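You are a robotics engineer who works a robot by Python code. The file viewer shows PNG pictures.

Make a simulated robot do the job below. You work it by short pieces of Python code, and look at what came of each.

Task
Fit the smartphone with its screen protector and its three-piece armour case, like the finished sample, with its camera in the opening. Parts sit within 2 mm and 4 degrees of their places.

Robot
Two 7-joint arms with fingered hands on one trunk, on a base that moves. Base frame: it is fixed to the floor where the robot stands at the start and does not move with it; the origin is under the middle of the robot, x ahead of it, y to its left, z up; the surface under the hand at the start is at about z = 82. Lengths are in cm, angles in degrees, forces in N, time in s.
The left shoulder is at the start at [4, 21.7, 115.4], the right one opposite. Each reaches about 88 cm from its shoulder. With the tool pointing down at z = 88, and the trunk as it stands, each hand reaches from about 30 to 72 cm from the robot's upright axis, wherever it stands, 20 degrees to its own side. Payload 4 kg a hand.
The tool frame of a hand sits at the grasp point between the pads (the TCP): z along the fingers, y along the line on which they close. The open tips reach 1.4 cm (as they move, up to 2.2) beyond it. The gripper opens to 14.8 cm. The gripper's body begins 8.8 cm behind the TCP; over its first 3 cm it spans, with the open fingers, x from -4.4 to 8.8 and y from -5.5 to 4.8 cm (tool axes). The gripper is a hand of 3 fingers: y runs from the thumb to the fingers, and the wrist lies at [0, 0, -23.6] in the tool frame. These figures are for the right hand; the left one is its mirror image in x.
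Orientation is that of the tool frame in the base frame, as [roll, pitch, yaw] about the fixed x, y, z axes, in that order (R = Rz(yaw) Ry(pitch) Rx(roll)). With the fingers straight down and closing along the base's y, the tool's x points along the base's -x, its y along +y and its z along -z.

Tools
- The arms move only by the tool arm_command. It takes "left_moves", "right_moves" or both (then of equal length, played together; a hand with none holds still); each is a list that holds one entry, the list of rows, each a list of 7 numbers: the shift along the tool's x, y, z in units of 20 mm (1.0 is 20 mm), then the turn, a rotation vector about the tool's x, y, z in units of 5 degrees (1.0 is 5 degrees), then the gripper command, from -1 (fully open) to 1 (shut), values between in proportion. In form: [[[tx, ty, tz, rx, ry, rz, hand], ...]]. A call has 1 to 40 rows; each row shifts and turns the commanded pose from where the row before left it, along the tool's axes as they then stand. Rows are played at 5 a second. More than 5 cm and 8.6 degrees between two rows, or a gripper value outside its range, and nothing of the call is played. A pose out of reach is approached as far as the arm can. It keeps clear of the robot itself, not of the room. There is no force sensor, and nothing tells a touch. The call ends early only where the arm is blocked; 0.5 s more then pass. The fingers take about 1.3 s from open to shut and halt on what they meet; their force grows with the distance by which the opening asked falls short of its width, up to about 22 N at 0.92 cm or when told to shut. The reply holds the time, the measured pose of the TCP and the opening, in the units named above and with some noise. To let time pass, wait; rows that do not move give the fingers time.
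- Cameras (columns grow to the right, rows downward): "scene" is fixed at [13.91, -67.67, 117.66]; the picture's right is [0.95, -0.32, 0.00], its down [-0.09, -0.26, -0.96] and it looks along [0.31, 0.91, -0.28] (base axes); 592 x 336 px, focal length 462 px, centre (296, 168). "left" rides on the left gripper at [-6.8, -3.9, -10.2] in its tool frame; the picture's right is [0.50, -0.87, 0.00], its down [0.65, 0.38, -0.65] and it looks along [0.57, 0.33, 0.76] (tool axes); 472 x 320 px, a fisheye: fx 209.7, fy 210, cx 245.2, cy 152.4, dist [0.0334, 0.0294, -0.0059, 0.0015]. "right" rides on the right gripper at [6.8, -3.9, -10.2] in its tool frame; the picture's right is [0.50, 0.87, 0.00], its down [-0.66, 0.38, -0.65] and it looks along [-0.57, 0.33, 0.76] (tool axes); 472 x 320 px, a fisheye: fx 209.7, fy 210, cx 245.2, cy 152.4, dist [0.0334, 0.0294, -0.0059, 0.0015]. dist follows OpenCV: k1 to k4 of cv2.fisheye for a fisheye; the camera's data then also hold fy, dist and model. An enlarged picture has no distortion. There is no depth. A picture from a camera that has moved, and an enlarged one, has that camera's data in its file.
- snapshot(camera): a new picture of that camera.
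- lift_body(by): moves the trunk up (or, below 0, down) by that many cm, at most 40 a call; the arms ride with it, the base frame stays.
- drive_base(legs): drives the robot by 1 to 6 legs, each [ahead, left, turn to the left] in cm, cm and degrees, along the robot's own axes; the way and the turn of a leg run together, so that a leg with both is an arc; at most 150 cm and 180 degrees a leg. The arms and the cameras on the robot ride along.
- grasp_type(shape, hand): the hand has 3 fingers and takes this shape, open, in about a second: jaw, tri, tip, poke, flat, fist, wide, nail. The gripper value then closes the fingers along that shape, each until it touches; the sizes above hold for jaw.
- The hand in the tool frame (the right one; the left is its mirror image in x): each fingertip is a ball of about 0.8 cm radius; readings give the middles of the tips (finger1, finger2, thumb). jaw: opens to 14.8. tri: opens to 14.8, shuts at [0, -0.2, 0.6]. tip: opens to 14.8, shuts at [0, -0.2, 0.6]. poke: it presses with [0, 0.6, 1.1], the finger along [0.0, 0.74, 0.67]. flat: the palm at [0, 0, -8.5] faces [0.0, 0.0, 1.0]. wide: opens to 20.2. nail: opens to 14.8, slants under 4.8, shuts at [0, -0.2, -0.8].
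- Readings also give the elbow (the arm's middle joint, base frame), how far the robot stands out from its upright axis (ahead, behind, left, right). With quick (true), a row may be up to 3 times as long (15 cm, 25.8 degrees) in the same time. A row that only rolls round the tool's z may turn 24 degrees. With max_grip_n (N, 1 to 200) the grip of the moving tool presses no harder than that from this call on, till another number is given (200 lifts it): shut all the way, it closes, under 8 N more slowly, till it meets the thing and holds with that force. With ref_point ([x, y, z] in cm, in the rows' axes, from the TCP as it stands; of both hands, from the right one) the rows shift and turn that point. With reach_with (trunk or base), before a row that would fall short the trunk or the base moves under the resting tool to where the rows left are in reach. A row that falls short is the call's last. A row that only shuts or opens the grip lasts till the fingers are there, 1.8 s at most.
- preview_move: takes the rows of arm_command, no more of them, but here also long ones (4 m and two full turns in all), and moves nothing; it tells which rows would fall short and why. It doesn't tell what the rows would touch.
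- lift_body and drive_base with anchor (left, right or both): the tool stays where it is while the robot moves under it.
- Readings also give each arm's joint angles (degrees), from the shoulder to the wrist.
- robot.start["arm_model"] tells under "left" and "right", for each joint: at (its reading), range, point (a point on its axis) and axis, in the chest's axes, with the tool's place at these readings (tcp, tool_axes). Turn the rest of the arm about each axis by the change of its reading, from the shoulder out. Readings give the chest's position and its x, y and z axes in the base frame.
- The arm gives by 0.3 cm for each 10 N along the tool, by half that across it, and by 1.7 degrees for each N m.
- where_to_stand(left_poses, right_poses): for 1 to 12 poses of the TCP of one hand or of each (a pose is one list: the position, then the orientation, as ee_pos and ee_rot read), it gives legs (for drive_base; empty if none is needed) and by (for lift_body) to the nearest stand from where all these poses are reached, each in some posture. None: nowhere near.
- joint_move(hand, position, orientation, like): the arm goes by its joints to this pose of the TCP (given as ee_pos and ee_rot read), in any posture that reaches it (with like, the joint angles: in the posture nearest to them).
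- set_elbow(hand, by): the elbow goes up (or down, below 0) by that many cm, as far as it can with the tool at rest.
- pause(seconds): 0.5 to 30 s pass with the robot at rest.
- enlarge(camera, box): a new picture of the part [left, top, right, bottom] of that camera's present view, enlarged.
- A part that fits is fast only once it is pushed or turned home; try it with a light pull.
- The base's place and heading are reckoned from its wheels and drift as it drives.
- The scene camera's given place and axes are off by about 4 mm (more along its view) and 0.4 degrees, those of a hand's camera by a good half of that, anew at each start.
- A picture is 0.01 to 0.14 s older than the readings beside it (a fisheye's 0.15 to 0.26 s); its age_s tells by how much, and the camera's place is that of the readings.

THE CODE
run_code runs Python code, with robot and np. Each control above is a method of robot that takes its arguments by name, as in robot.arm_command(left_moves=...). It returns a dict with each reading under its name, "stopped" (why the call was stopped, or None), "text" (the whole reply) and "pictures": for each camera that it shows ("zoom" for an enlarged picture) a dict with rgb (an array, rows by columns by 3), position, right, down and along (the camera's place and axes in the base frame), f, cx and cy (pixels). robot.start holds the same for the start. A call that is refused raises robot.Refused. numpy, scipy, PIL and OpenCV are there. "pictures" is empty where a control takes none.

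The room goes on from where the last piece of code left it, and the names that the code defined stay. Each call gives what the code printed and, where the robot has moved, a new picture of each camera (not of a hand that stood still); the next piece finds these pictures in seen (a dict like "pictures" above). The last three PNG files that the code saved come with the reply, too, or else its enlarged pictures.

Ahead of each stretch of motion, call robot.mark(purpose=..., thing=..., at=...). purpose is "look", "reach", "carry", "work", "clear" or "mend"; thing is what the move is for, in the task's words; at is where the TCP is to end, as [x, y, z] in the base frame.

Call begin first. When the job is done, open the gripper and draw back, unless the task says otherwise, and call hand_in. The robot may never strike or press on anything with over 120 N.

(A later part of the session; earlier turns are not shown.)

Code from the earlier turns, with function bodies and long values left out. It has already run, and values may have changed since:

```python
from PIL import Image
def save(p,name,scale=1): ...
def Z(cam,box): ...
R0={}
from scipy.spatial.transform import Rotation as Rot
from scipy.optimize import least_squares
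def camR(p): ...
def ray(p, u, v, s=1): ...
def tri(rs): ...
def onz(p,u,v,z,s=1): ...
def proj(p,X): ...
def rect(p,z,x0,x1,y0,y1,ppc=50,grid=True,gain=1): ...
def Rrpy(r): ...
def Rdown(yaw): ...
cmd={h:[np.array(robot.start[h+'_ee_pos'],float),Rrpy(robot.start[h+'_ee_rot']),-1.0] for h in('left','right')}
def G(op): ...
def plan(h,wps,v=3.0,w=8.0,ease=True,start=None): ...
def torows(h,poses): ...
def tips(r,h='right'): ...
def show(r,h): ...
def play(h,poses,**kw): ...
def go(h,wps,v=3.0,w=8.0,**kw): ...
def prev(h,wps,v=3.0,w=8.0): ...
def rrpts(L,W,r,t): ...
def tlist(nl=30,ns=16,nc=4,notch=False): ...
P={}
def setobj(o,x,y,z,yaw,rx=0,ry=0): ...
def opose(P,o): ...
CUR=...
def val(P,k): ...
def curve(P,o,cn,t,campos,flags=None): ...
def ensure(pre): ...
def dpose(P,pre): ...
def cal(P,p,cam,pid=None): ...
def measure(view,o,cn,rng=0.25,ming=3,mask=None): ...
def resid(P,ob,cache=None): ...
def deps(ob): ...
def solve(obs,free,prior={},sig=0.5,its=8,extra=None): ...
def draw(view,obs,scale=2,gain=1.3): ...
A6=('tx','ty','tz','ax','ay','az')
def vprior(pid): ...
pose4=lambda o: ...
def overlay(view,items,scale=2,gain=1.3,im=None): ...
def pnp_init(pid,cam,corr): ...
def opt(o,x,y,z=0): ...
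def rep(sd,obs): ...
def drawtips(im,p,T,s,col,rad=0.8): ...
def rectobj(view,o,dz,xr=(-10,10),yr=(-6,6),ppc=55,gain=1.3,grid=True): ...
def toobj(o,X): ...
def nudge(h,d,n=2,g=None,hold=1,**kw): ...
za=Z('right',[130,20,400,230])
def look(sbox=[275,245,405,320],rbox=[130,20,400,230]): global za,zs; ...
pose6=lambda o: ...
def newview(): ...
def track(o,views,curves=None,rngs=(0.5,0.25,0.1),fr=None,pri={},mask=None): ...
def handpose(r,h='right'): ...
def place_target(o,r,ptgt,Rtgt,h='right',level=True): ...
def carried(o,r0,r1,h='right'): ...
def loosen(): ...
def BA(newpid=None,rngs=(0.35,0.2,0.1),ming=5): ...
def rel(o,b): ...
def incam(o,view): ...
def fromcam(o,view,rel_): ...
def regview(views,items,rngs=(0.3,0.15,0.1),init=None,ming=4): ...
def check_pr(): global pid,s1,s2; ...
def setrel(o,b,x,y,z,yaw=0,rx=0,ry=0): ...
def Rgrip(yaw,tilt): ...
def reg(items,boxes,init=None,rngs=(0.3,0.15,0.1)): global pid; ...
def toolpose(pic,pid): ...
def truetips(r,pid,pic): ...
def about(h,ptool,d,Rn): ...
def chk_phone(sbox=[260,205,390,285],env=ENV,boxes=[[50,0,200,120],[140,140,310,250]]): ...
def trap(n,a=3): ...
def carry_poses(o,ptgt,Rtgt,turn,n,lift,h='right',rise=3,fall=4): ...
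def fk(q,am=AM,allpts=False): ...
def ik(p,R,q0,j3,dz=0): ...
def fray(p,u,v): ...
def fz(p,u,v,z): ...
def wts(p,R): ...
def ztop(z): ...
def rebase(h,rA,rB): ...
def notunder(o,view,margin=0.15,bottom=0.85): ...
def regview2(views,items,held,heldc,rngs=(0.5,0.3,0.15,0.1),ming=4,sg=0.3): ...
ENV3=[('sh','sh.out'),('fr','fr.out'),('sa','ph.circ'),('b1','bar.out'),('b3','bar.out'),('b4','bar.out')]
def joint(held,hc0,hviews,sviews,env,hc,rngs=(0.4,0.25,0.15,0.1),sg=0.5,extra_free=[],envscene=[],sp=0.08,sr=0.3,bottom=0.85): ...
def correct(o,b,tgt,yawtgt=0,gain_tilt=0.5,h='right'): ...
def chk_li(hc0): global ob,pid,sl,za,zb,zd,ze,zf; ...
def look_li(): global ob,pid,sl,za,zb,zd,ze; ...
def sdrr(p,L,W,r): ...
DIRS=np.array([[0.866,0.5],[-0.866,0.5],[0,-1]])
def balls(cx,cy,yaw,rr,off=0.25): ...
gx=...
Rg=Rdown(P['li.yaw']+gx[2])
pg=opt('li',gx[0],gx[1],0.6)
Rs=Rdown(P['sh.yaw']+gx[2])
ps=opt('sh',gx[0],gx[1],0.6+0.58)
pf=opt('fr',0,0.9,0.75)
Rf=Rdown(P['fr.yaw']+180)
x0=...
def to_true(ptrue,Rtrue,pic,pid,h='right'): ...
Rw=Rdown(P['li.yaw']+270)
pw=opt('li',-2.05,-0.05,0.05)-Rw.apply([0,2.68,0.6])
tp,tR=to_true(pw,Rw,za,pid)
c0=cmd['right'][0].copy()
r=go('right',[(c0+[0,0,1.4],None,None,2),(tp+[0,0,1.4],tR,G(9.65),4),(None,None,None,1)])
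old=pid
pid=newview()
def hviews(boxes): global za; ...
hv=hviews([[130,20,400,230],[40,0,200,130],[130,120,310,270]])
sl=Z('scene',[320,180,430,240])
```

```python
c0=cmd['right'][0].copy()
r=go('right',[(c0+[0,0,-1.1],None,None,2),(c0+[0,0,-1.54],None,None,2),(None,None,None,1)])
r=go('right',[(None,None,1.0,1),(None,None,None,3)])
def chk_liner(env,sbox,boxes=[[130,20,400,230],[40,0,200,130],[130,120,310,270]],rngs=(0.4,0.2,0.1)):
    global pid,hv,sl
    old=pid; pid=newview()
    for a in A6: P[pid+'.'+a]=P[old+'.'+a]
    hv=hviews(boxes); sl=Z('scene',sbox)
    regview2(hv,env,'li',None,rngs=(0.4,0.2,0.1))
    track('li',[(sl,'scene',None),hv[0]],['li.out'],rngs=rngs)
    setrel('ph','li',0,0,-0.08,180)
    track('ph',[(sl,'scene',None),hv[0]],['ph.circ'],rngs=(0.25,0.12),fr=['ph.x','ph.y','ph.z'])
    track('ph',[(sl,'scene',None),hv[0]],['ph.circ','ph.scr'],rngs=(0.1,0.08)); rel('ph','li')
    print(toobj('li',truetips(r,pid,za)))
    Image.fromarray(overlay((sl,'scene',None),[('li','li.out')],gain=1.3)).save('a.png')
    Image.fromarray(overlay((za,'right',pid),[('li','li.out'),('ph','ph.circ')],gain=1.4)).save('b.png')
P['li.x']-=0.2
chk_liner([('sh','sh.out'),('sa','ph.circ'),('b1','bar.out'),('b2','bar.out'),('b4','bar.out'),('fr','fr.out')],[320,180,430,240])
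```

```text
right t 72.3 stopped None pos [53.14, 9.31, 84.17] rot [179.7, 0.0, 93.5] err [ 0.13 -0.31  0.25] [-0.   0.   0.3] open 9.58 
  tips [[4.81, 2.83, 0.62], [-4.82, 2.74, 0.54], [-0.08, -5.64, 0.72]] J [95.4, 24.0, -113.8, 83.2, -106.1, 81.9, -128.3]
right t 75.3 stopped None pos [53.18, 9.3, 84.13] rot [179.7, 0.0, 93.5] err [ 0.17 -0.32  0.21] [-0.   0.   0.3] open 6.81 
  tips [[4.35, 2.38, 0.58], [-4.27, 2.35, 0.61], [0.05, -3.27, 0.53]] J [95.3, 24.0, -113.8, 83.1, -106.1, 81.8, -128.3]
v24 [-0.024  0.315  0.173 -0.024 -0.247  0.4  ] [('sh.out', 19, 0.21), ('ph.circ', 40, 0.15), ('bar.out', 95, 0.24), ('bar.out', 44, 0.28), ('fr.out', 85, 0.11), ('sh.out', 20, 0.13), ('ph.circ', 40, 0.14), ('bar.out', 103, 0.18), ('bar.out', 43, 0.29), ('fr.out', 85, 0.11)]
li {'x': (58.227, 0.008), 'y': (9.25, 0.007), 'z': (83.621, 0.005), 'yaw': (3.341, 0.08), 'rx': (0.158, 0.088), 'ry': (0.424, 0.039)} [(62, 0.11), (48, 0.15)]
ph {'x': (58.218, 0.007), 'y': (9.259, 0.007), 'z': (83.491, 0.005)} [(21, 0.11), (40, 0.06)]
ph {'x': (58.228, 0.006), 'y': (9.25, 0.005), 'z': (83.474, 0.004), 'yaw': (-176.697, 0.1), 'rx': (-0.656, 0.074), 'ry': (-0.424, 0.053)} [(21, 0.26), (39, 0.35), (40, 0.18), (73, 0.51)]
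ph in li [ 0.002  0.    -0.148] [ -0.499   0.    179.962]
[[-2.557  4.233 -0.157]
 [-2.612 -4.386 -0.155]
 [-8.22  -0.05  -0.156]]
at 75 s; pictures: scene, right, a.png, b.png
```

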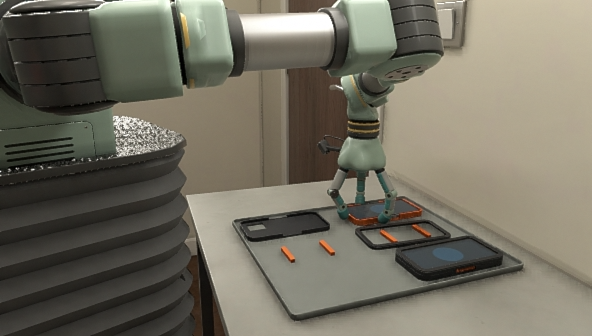

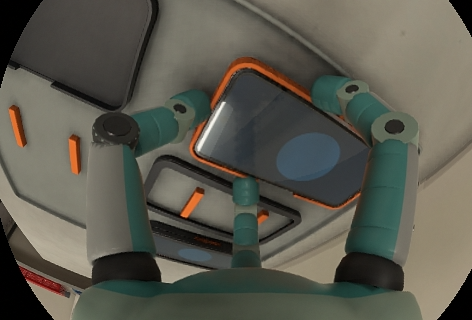

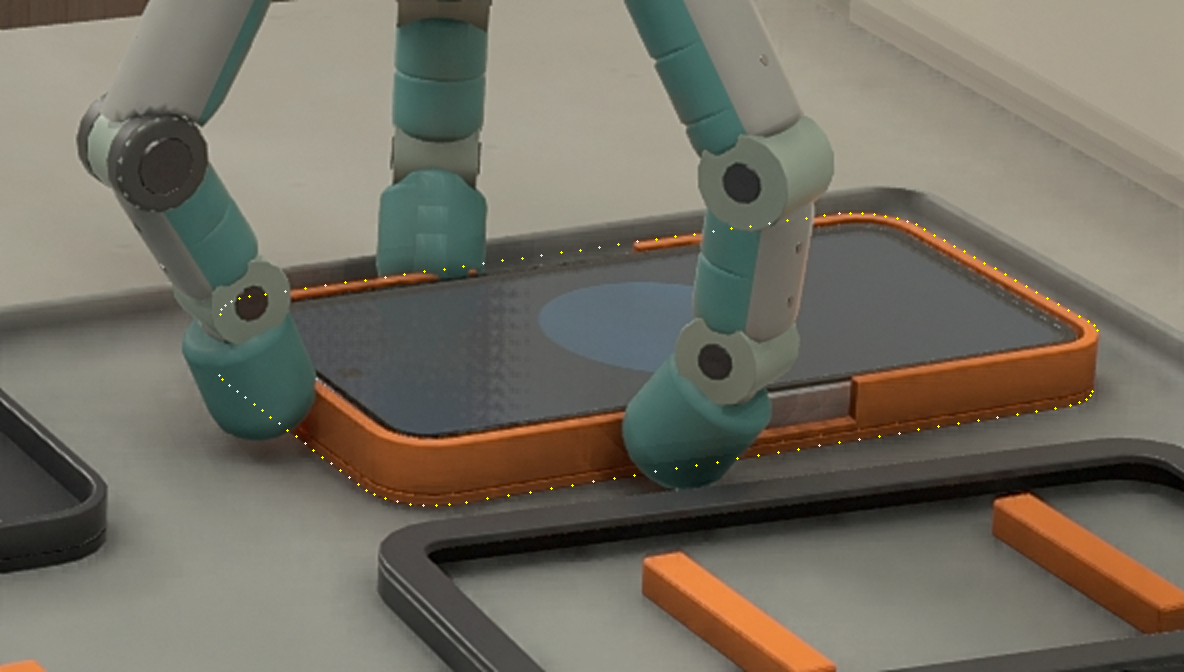

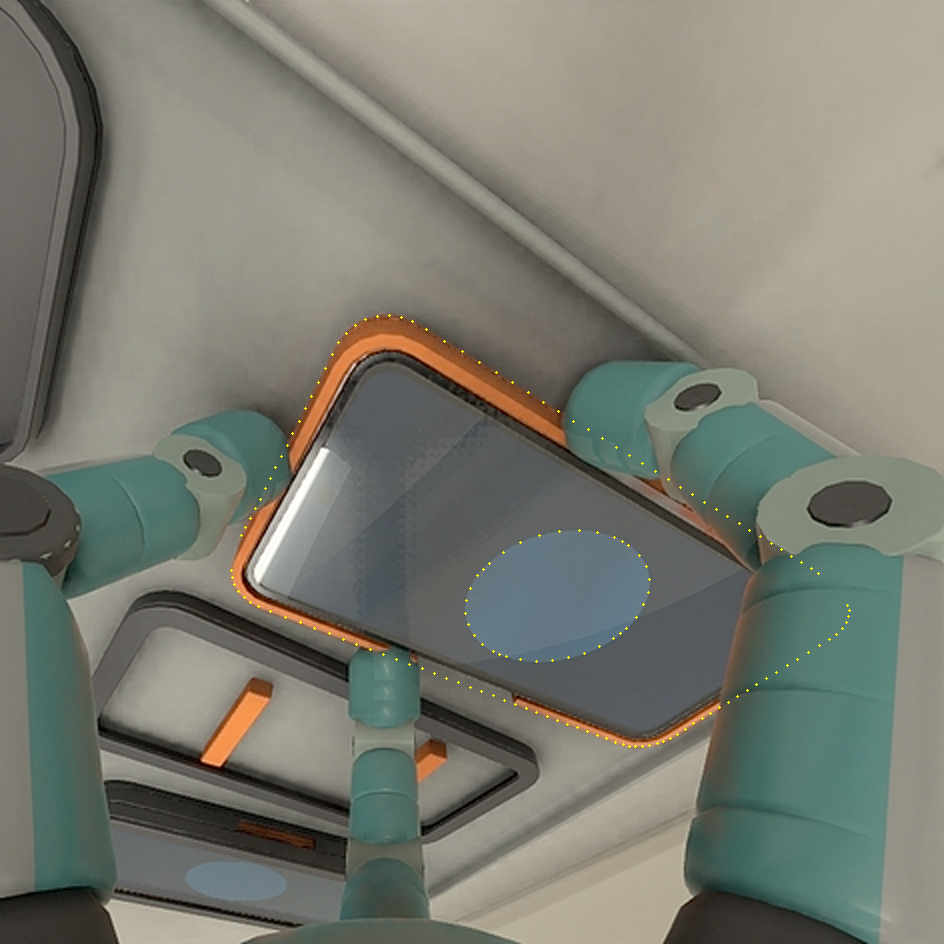

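```python
robot.mark(purpose='carry',thing='liner with the phone (into the back shell)',at=[32.7,8.7,84.9])
r0=r; c0=cmd['right'][0].copy()
r=go('right',[(c0+[0,0,0.4],None,None,2),(c0+[0,0,2.2],None,None,3),(None,None,None,1)])
carried('li',r0,r)
ENV4=[('sh','sh.out'),('sa','ph.circ'),('b1','bar.out'),('b2','bar.out'),('b3','bar.out'),('b4','bar.out'),('fr','fr.out')]
chk_liner(ENV4,[320,170,430,230])
```

```text
right t 76.8 stopped None pos [53.15, 9.14, 86.23] rot [179.9, 0.0, 93.5] err [ 0.14 -0.48  0.11] [-0.   0.2  0.3] open 6.86 
  tips [[4.39, 2.54, 0.55], [-4.27, 2.35, 0.61], [-0.07, -3.11, 0.55]] J [97.7, 24.3, -113.4, 84.0, -104.9, 83.8, -129.2]
v25 [ 0.019  0.093  0.475 -0.01  -0.24   0.349] [('sh.out', 20, 0.1), ('ph.circ', 40, 0.16), ('bar.out', 108, 0.26), ('bar.out', 38, 0.13), ('fr.out', 64, 0.09), ('sh.out', 20, 0.08), ('bar.out', 90, 0.12), ('bar.out', 31, 0.24), ('ph.circ', 40, 0.1), ('bar.out', 82, 0.32), ('bar.out', 38, 0.26), ('fr.out', 66, 0.11)]
li {'x': (58.216, 0.008), 'y': (9.342, 0.008), 'z': (85.685, 0.005), 'yaw': (3.533, 0.088), 'rx': (0.401, 0.089), 'ry': (1.613, 0.041)} [(63, 0.21), (53, 0.35)]
ph {'x': (58.163, 0.009), 'y': (9.33, 0.008), 'z': (85.548, 0.006)} [(23, 0.67), (40, 0.68)]
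ph {'x': (58.163, 0.007), 'y': (9.335, 0.005), 'z': (85.54, 0.004), 'yaw': (-176.557, 0.084), 'rx': (-0.638, 0.071), 'ry': (-1.709, 0.051)} [(22, 0.65), (31, 0.09), (40, 0.47), (64, 0.22)]
ph in li [-0.049 -0.005 -0.146] [ -0.24   -0.095 179.909]
[[-2.409  4.214 -0.24 ]
 [-2.639 -4.446 -0.236]
 [-8.078 -0.221 -0.37 ]]
at 77 s; pictures: scene, right, a.png, b.png
```

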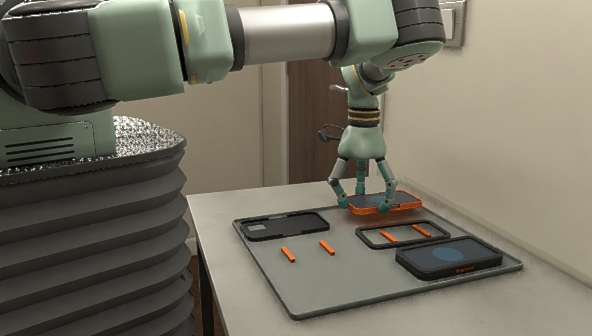

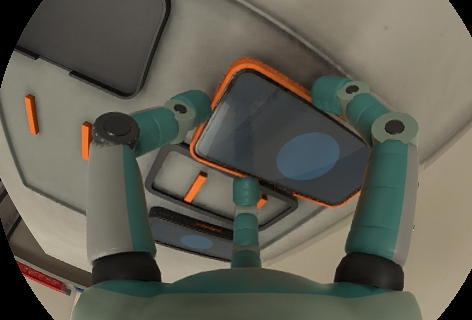

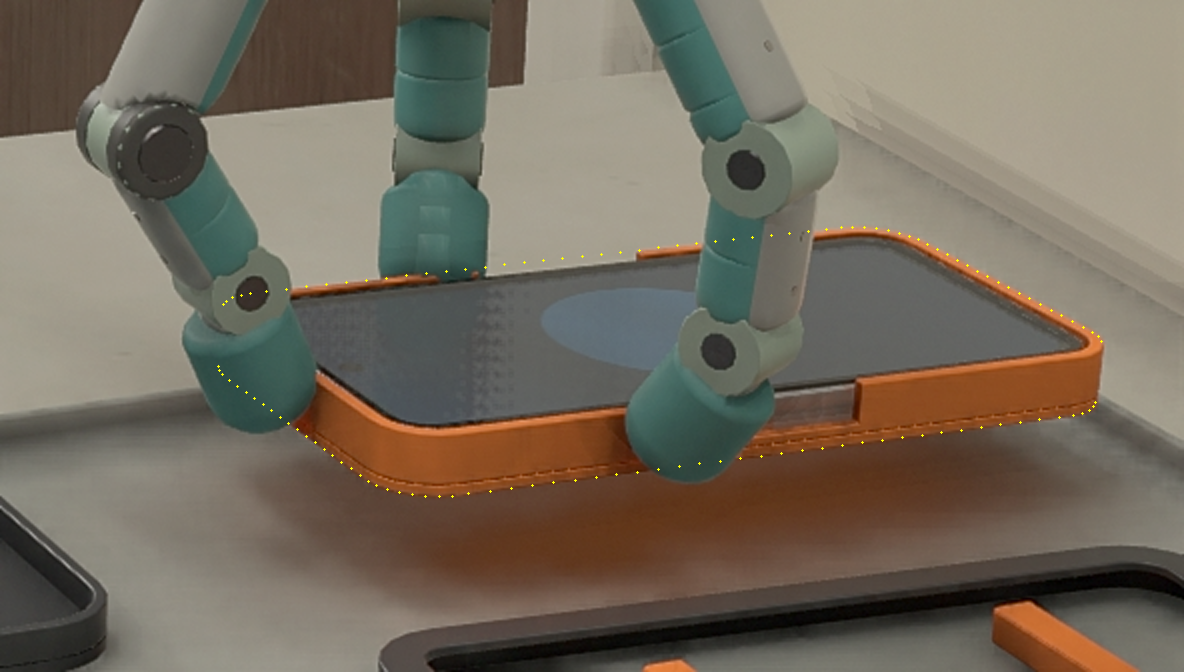

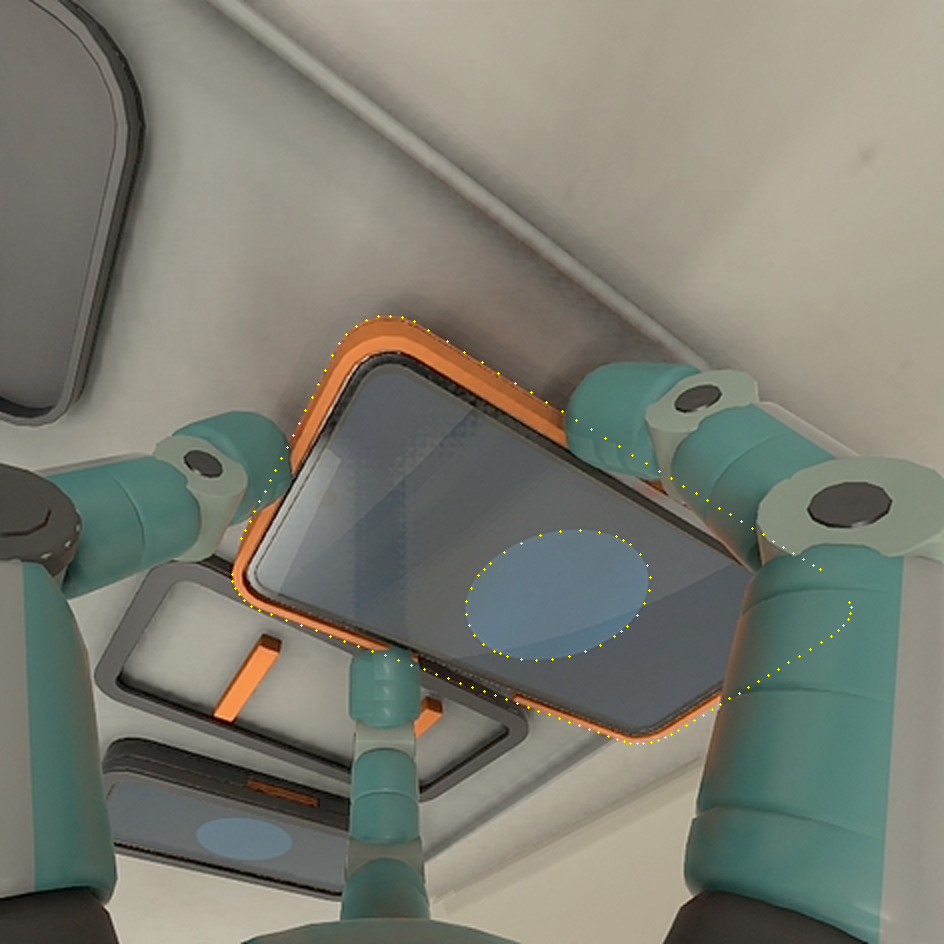

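```python
lic=incam('li',hv[0])
sp_,sR_=opose(P,'sh')
Rt=sR_*Rot.from_euler('y',1.8,degrees=True)
poses=carry_poses('li',sp_+[0,0,2.05],Rt,0,11,85.9,rise=2,fall=3)
poses.append(poses[-1])
t=robot.preview_move(right_moves=[torows('right',poses)])['text']; print(t); print(np.abs(np.array(torows('right',poses))).max(0))
if t.startswith('every row'):
    r=play('right',poses)
    old=pid; pid=newview()
    for a in A6: P[pid+'.'+a]=P[old+'.'+a]
    hv=hviews([[130,20,400,230],[130,120,310,270],[190,30,310,150]]); sl=Z('scene',[222,182,342,250])
    fromcam('li',hv[0],lic); rel('li','sh')
    Image.fromarray(overlay((sl,'scene',None),[('li','li.out'),('sh','sh.out')],gain=1.3)).save('a.png')
    Image.fromarray(overlay((za,'right',pid),[('li','li.out'),('sh','sh.out'),('b3','bar.out'),('b4','bar.out'),('fr','fr.out')],gain=1.4)).save('b.png')
```

```text
every row is in reach
right fingertips at the last pose, as now bent (base frame): [[35.0, 13.4, 85.3], [35.3, 4.7, 85.4], [29.5, 8.7, 85.5]]
[0.043 1.142 0.145 0.004 0.009 0.023 1.   ]
right t 79.5 stopped None pos [32.68, 8.91, 85.88] rot [-179.8, 0.5, 92.4] err [ 0.23 -0.37  0.12] [-0.1  0.3  0.2] open 6.73 
  tips [[4.39, 2.54, 0.55], [-4.17, 2.41, 0.65], [-0.07, -3.11, 0.55]] J [97.5, 22.1, -110.9, 124.3, -118.8, 85.0, -83.7]
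li in sh [ 0.105 -0.114  1.987] [-0.088  1.894 -0.134]
at 80 s; pictures: scene, right, a.png, b.png
```

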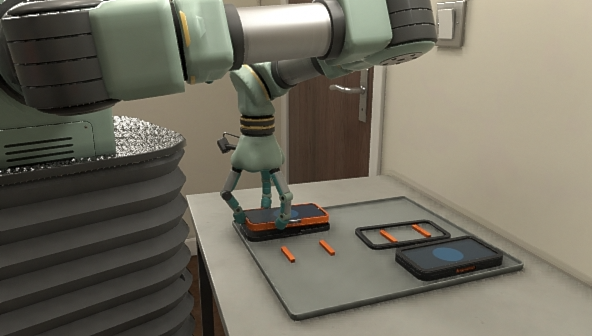

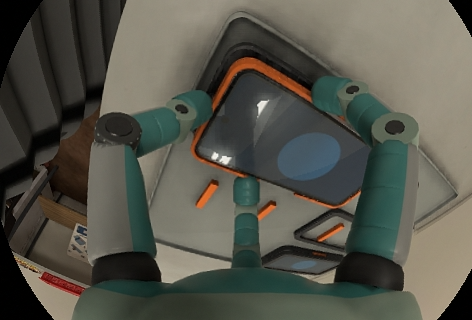

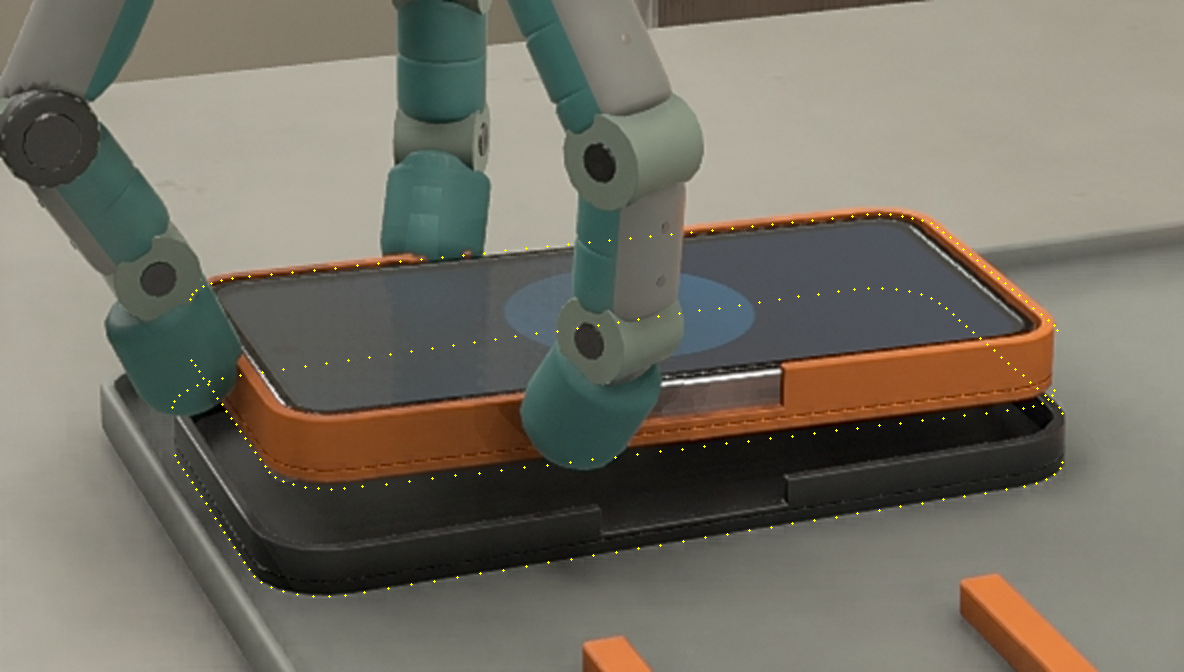

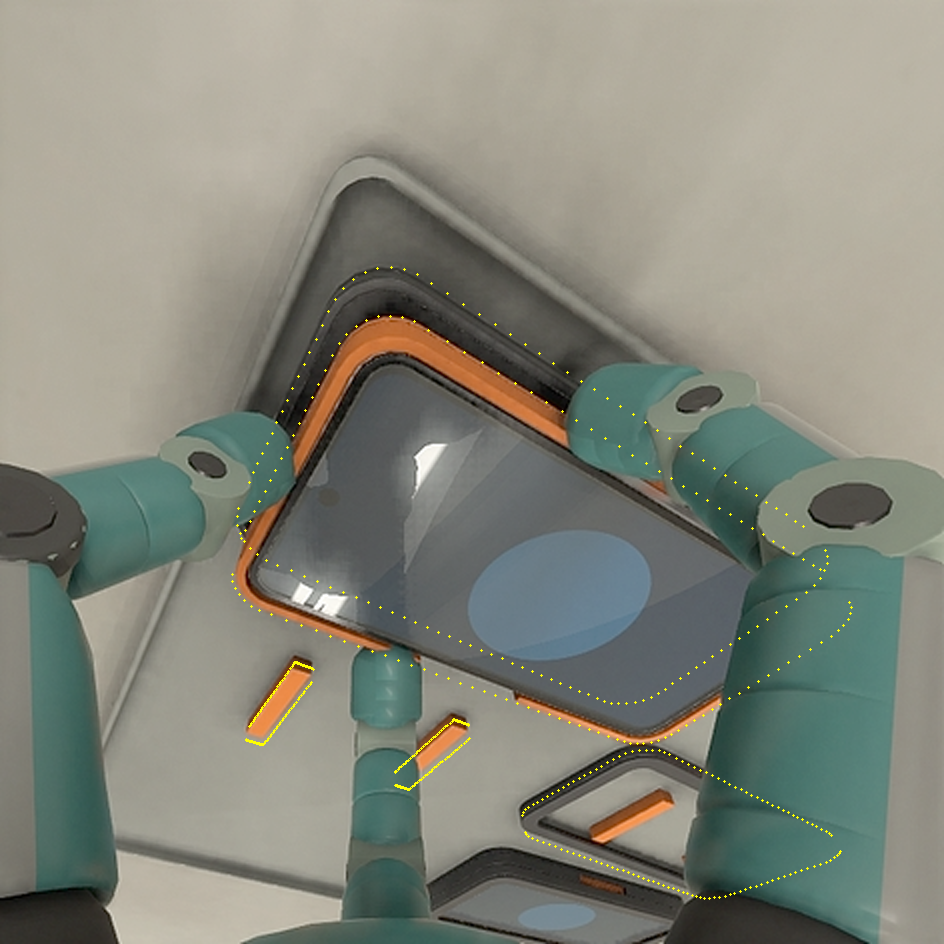

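```python
d=(P['sh.W']-8.31)/2; P['sh.W']=8.31; P['shi.W']+=2*d; P['sh.y']-=d
CUR['sh.topo2']=dict(L='sh.L',W='sh.W',r='sh.r',z1=0,z0=0,ch=(.33,.33,.33),pol=-1,notch=True,only='near')
ENV5=[('sa','ph.circ'),('b1','bar.out'),('b3','bar.out'),('b4','bar.out'),('fr','fr.out')]
ob=joint('li',lic,hv,[(sl,'scene',None)],ENV5,['li.out'],bottom=1.15)
rel('li','sh')
zc=Z('right',[190,25,290,125])
Image.fromarray(overlay((sl,'scene',None),[('li','li.out'),('sh','sh.out')],gain=1.3)).save('a.png')
Image.fromarray(overlay((za,'right',pid),[('li','li.out')],im=draw((za,),ob,gain=1.4))).save('b.png')
Image.fromarray(overlay((zc,'right',pid),[('li','li.out'),('sh','sh.out'),('sh','sh.topo'),('sh','sh.topi')],gain=2.0)).save('c.png')
```

```text
v26 [ 0.227 -0.127  0.564 -0.098 -0.507  0.255] [ 1.5  1.  -3.2  0.7  2.4 -1.7] [('sa', 'ph.circ', 2, 0.9), ('b1', 'bar.out', 53, 0.11), ('b3', 'bar.out', 54, 0.31), ('b4', 'bar.out', 41, 0.27), ('fr', 'fr.out', 3, 0.14), ('sa', 'ph.circ', 11, 0.97), ('b3', 'bar.out', 54, 0.3), ('b4', 'bar.out', 41, 0.3), ('fr', 'fr.out', 10, 0.25), ('li', 'li.out', 40, 0.55), ('li', 'li.out', 63, 0.14)]
li in sh [0.237 0.21  2.01 ] [-0.003  2.03   0.62 ]
at 80 s; pictures: a.png, b.png, c.png
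```

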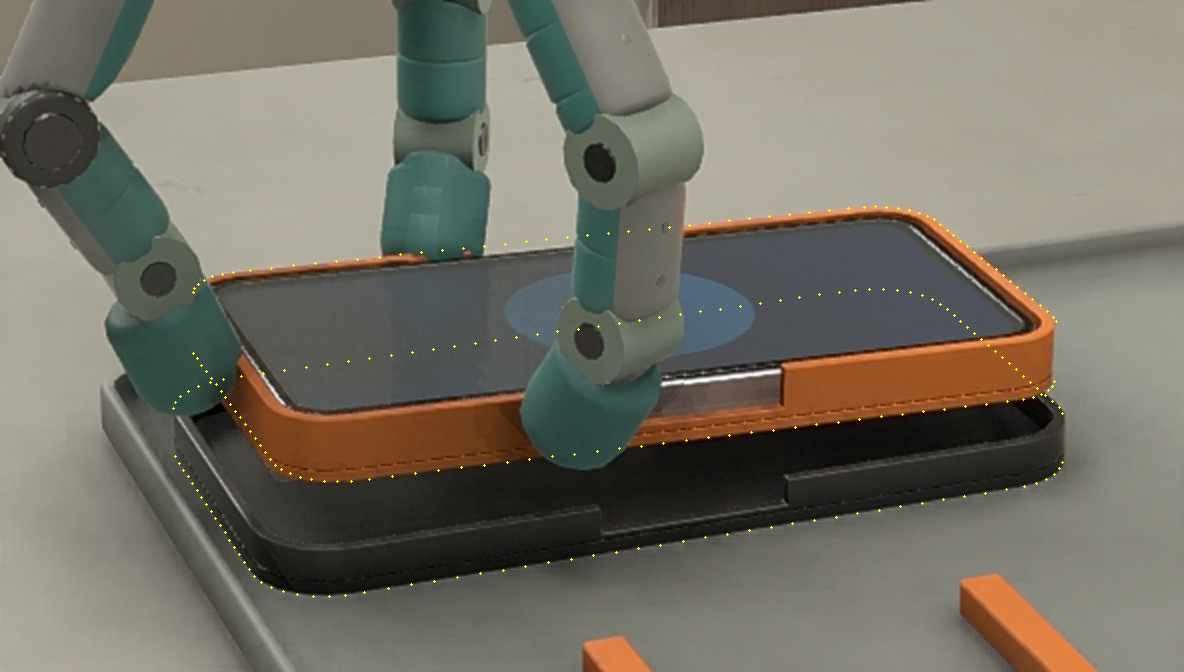

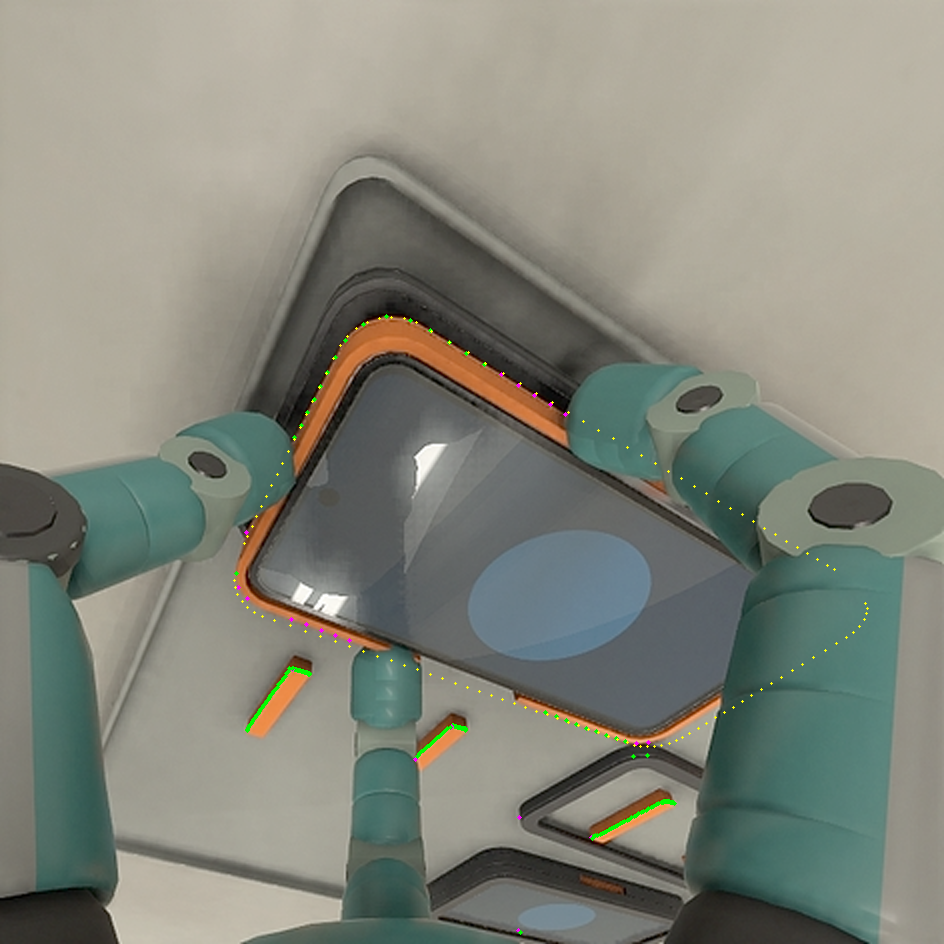

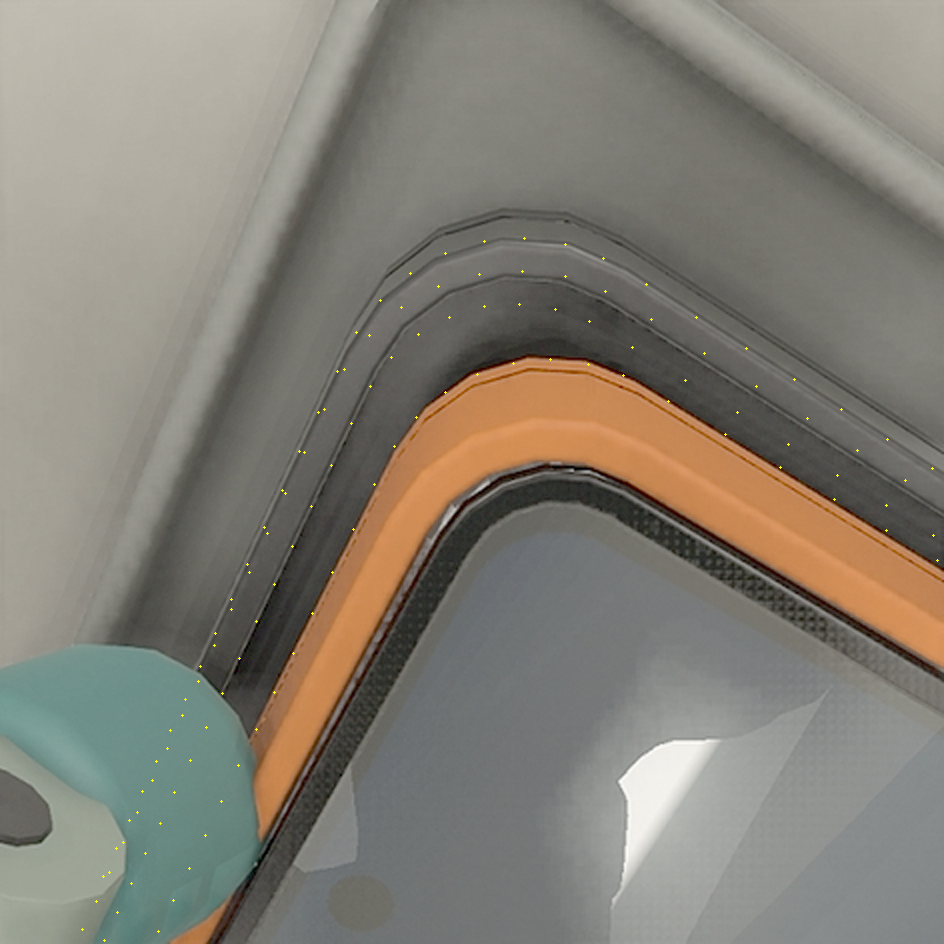

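```python
print({k:v for k,v in P.items() if k.startswith('v2') or k.startswith('li') or k.startswith('sh')})
print(cmd['right'])
a=Z('right',[150,20,390,200]); save(a,'a.png',1)
b=Z('scene',[222,182,342,250]); save(b,'b.png',1)
```

```text
{'li.L': np.float64(15.391702755049327), 'li.W': np.float64(7.757957614904429), 'li.r': np.float64(1.2029405834661329), 'li.h': np.float64(1.138907600426068), 'lii.L': np.float64(14.864631355369461), 'lii.W': np.float64(7.232532103525648), 'lii.r': np.float64(0.9225087414427804), 'sh.L': np.float64(15.928594573193168), 'sh.W': 8.31, 'sh.r': np.float64(1.469350660324412), 'sh.h': np.float64(0.8845893709628653), 'shi.L': np.float64(15.522750318086358), 'shi.W': np.float64(7.885437097824852), 'shi.r': np.float64(1.2456562080094502), 'li.x': np.float64(37.881422434372595), 'li.y': np.float64(9.097825936050477), 'li.z': np.float64(85.2732969176441), 'li.yaw': np.float64(3.1001994840808966), 'li.rx': np.float64(-0.0025665922123966727), 'li.ry': np.float64(2.0304347545386108), 'sh.x': np.float64(37.653258183862704), 'sh.y': np.float64(8.877322857520372), 'sh.z': np.float64(83.26317529563266), 'sh.yaw': np.float64(2.48034774869561), 'sh.rx': 0, 'sh.ry': 0, 'v2.tx': np.float64(0.04969699669759881), 'v2.ty': np.float64(0.06031344508987603), 'v2.tz': np.float64(0.02565089003523333), 'v2.ax': np.float64(0.012567714970443296), 'v2.ay': np.float64(0.00034364029827683453), 'v2.az': np.float64(-0.06328066637974149), 'v20.tx': np.float64(0.0546003773164726), 'v20.ty': np.float64(0.3210896181158576), 'v20.tz': np.float64(0.25590909097929093), 'v20.ax': np.float64(0.17606151758385294), 'v20.ay': np.float64(-0.3296738839705062), 'v20.az': np.float64(0.16458341182860153), 'v21.tx': np.float64(0.014933364237089233), 'v21.ty': np.float64(0.28114915833106285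), 'v21.tz': np.float64(0.24061613916375368), 'v21.ax': np.float64(0.20124823812341028), 'v21.ay': np.float64(-0.21644641006076026), 'v21.az': np.float64(0.16584110690640402), 'v22.tx': np.float64(0.006754997270398102), 'v22.ty': np.float64(0.32663602877442366), 'v22.tz': np.float64(0.418771472104821), 'v22.ax': np.float64(0.1323183542317314), 'v22.ay': np.float64(-0.2787549355582903), 'v22.az': np.float64(0.3317060776007014), 'v23.tx': np.float64(0.024780358437933088), 'v23.ty': np.float64(0.29322724053870397), 'v23.tz': np.float64(0.15070381653163303), 'v23.ax': np.float64(0.18519540623795389), 'v23.ay': np.float64(-0.25417739295786235), 'v23.az': np.float64(0.2819308028252872), 'v24.tx': np.float64(-0.023513202947377486), 'v24.ty': np.float64(0.31521295440908254), 'v24.tz': np.float64(0.17291408342289663), 'v24.ax': np.float64(-0.0238357559539763), 'v24.ay': np.float64(-0.24734007932303145), 'v24.az': np.float64(0.399882654814912), 'v25.tx': np.float64(0.018511602080521203), 'v25.ty': np.float64(0.09282329605263402), 'v25.tz': np.float64(0.47519059406531916), 'v25.ax': np.float64(-0.01040574536129228), 'v25.ay': np.float64(-0.24040182384466072), 'v25.az': np.float64(0.34930865922245236), 'v26.tx': np.float64(0.22727999572782773), 'v26.ty': np.float64(-0.12652999770395276), 'v26.tz': np.float64(0.5641978589680818), 'v26.ax': np.float64(-0.09798888511413664), 'v26.ay': np.float64(-0.5074458168791521), 'v26.az': np.float64(0.2549153506568953)}
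[array([32.45 ,  9.282, 85.76 ]), Rotation.from_matrix(array([[-0.038,  0.999,  0.003],
                            [ 0.999,  0.038, -0.007],
                            [-0.007,  0.002, -1.   ]])), 1.0]
at 80 s; pictures: a.png, b.png
```

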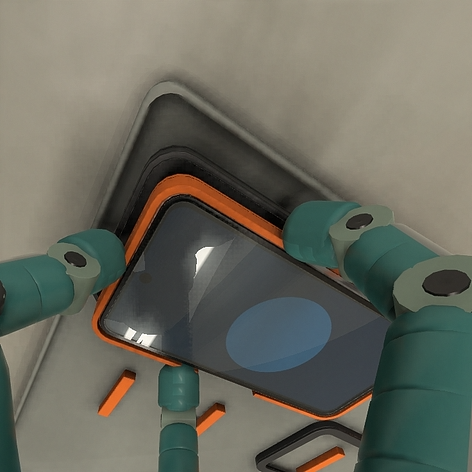

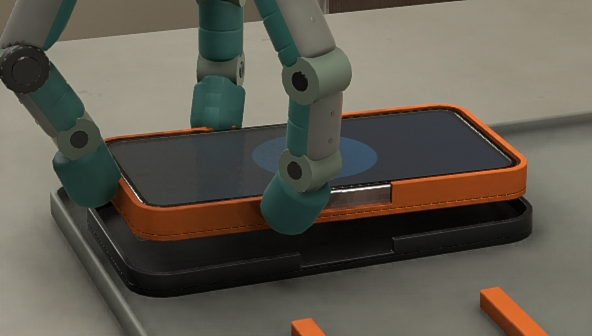

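```python
for a in A6: P['v26.'+a]=P['v25.'+a]
pid='v26'
big=Z('right',[150,20,390,200]); V0=(big,'right',pid)
fromcam('li',V0,lic)
print(rel('li','sh'))
c1=Z('right',[190,25,290,125]); V1=(c1,'right',pid)
im=overlay(V1,[('sh','sh.out'),('sh','sh.topi'),('sh','sh.topo'),('li','li.out'),('li','li.topo')],scale=2,gain=2.0); Image.fromarray(im).save('a.png')
im=overlay(V0,[('sh','sh.out'),('li','li.out'),('li','li.topo'),('b3','bar.out'),('b4','bar.out'),('fr','fr.out'),('b1','bar.out')],scale=2,gain=1.5); Image.fromarray(im).save('b.png')
s1=Z('scene',[222,182,342,250]); S1=(s1,'scene',None)
im=overlay(S1,[('sh','sh.out'),('sh','sh.topo'),('li','li.out'),('li','li.topo')],scale=2,gain=2); Image.fromarray(im).save('c.png')
```

```text
li in sh [ 0.106 -0.087  1.987] [-0.088  1.894 -0.134]
None
at 80 s; pictures: a.png, b.png, c.png
```

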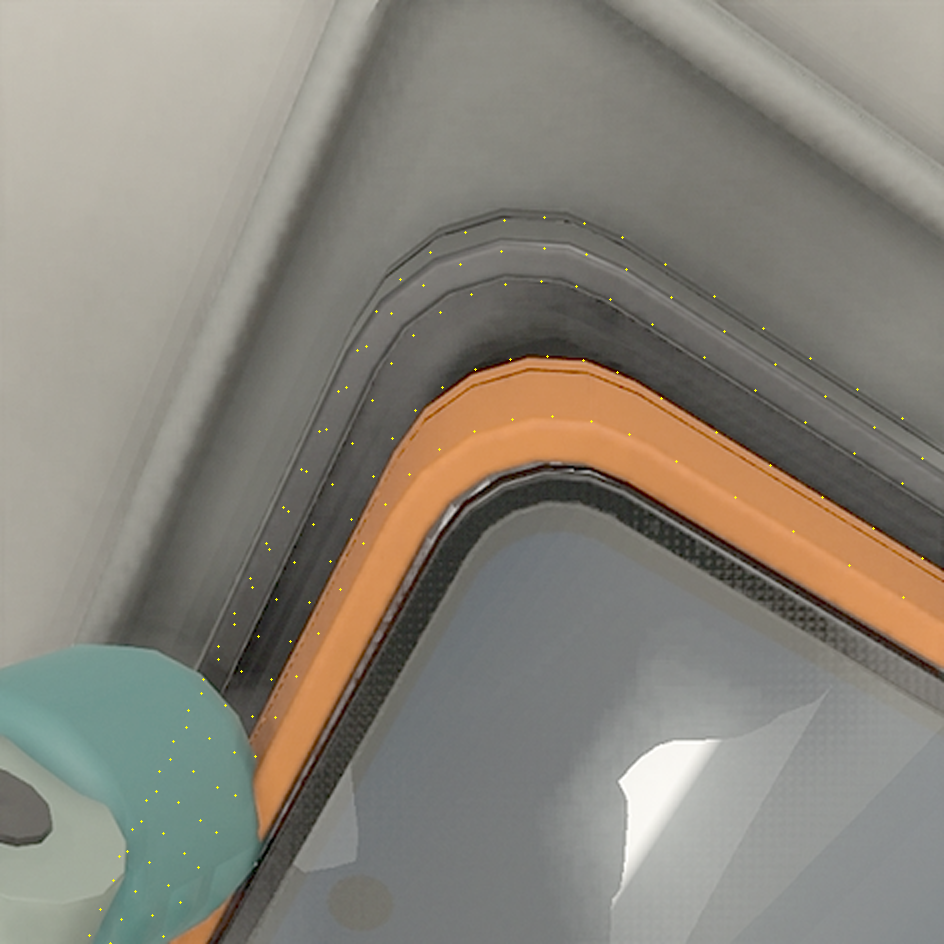

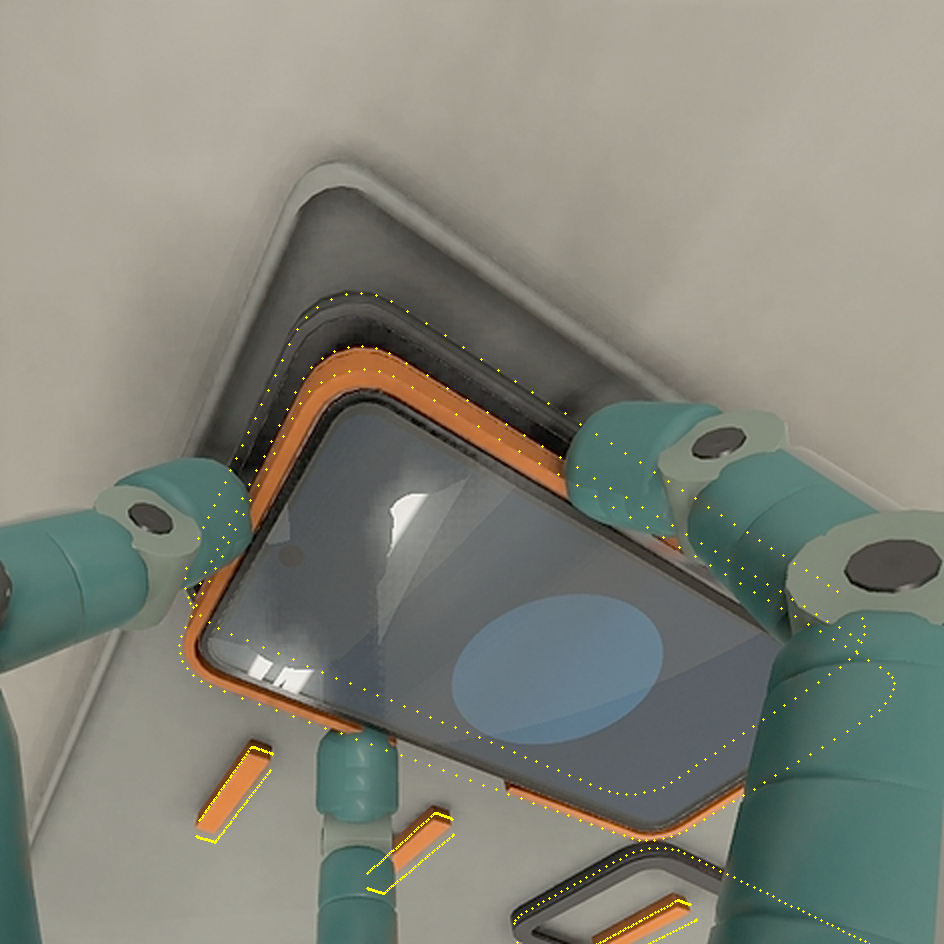

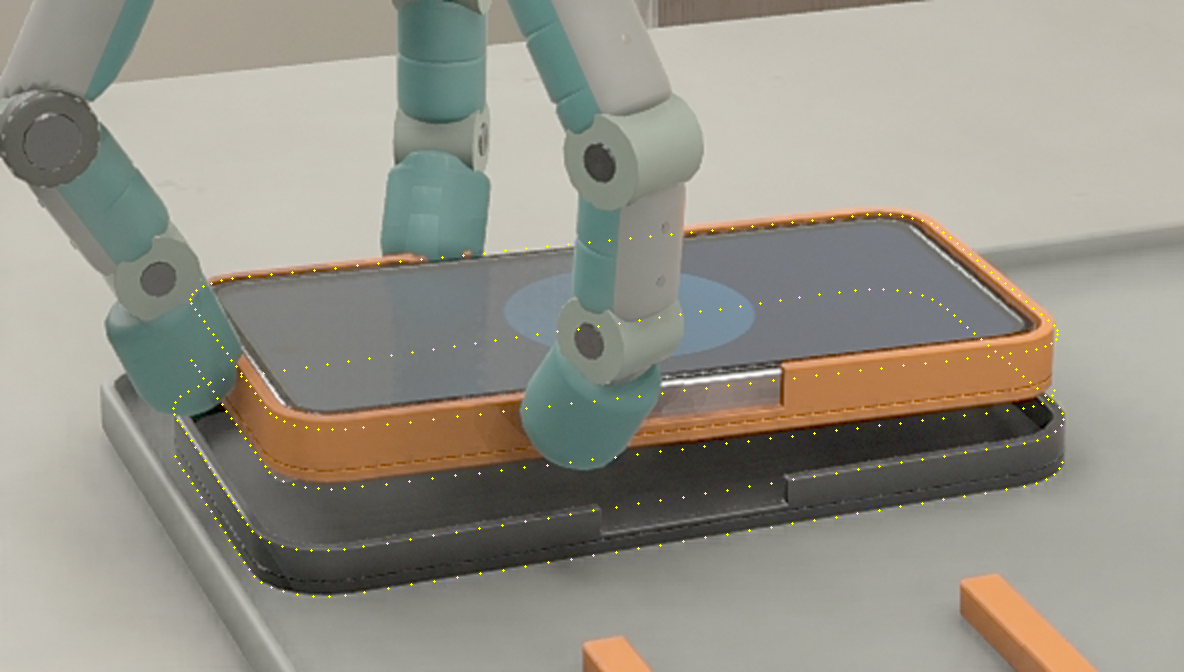

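```python
CUR['bar.o2']=dict(CUR['bar.out']); CUR['bar.o2']['ch']=(1,-1.5,0)
CUR['li.o2']=dict(CUR['li.out']); CUR['li.o2']['ch']=(1,-1.5,0)
zb=Z('right',[190,150,330,290]); V2=(zb,'right',pid)
s2=Z('scene',[232,200,292,246]); s3=Z('scene',[282,196,342,242]); S2=(s2,'scene',None); S3=(s3,'scene',None)
save(s2,'a.png',2); save(s3,'b.png',2); save(zb,'c.png',2)
```

```text
at 80 s; pictures: a.png, b.png, c.png
```

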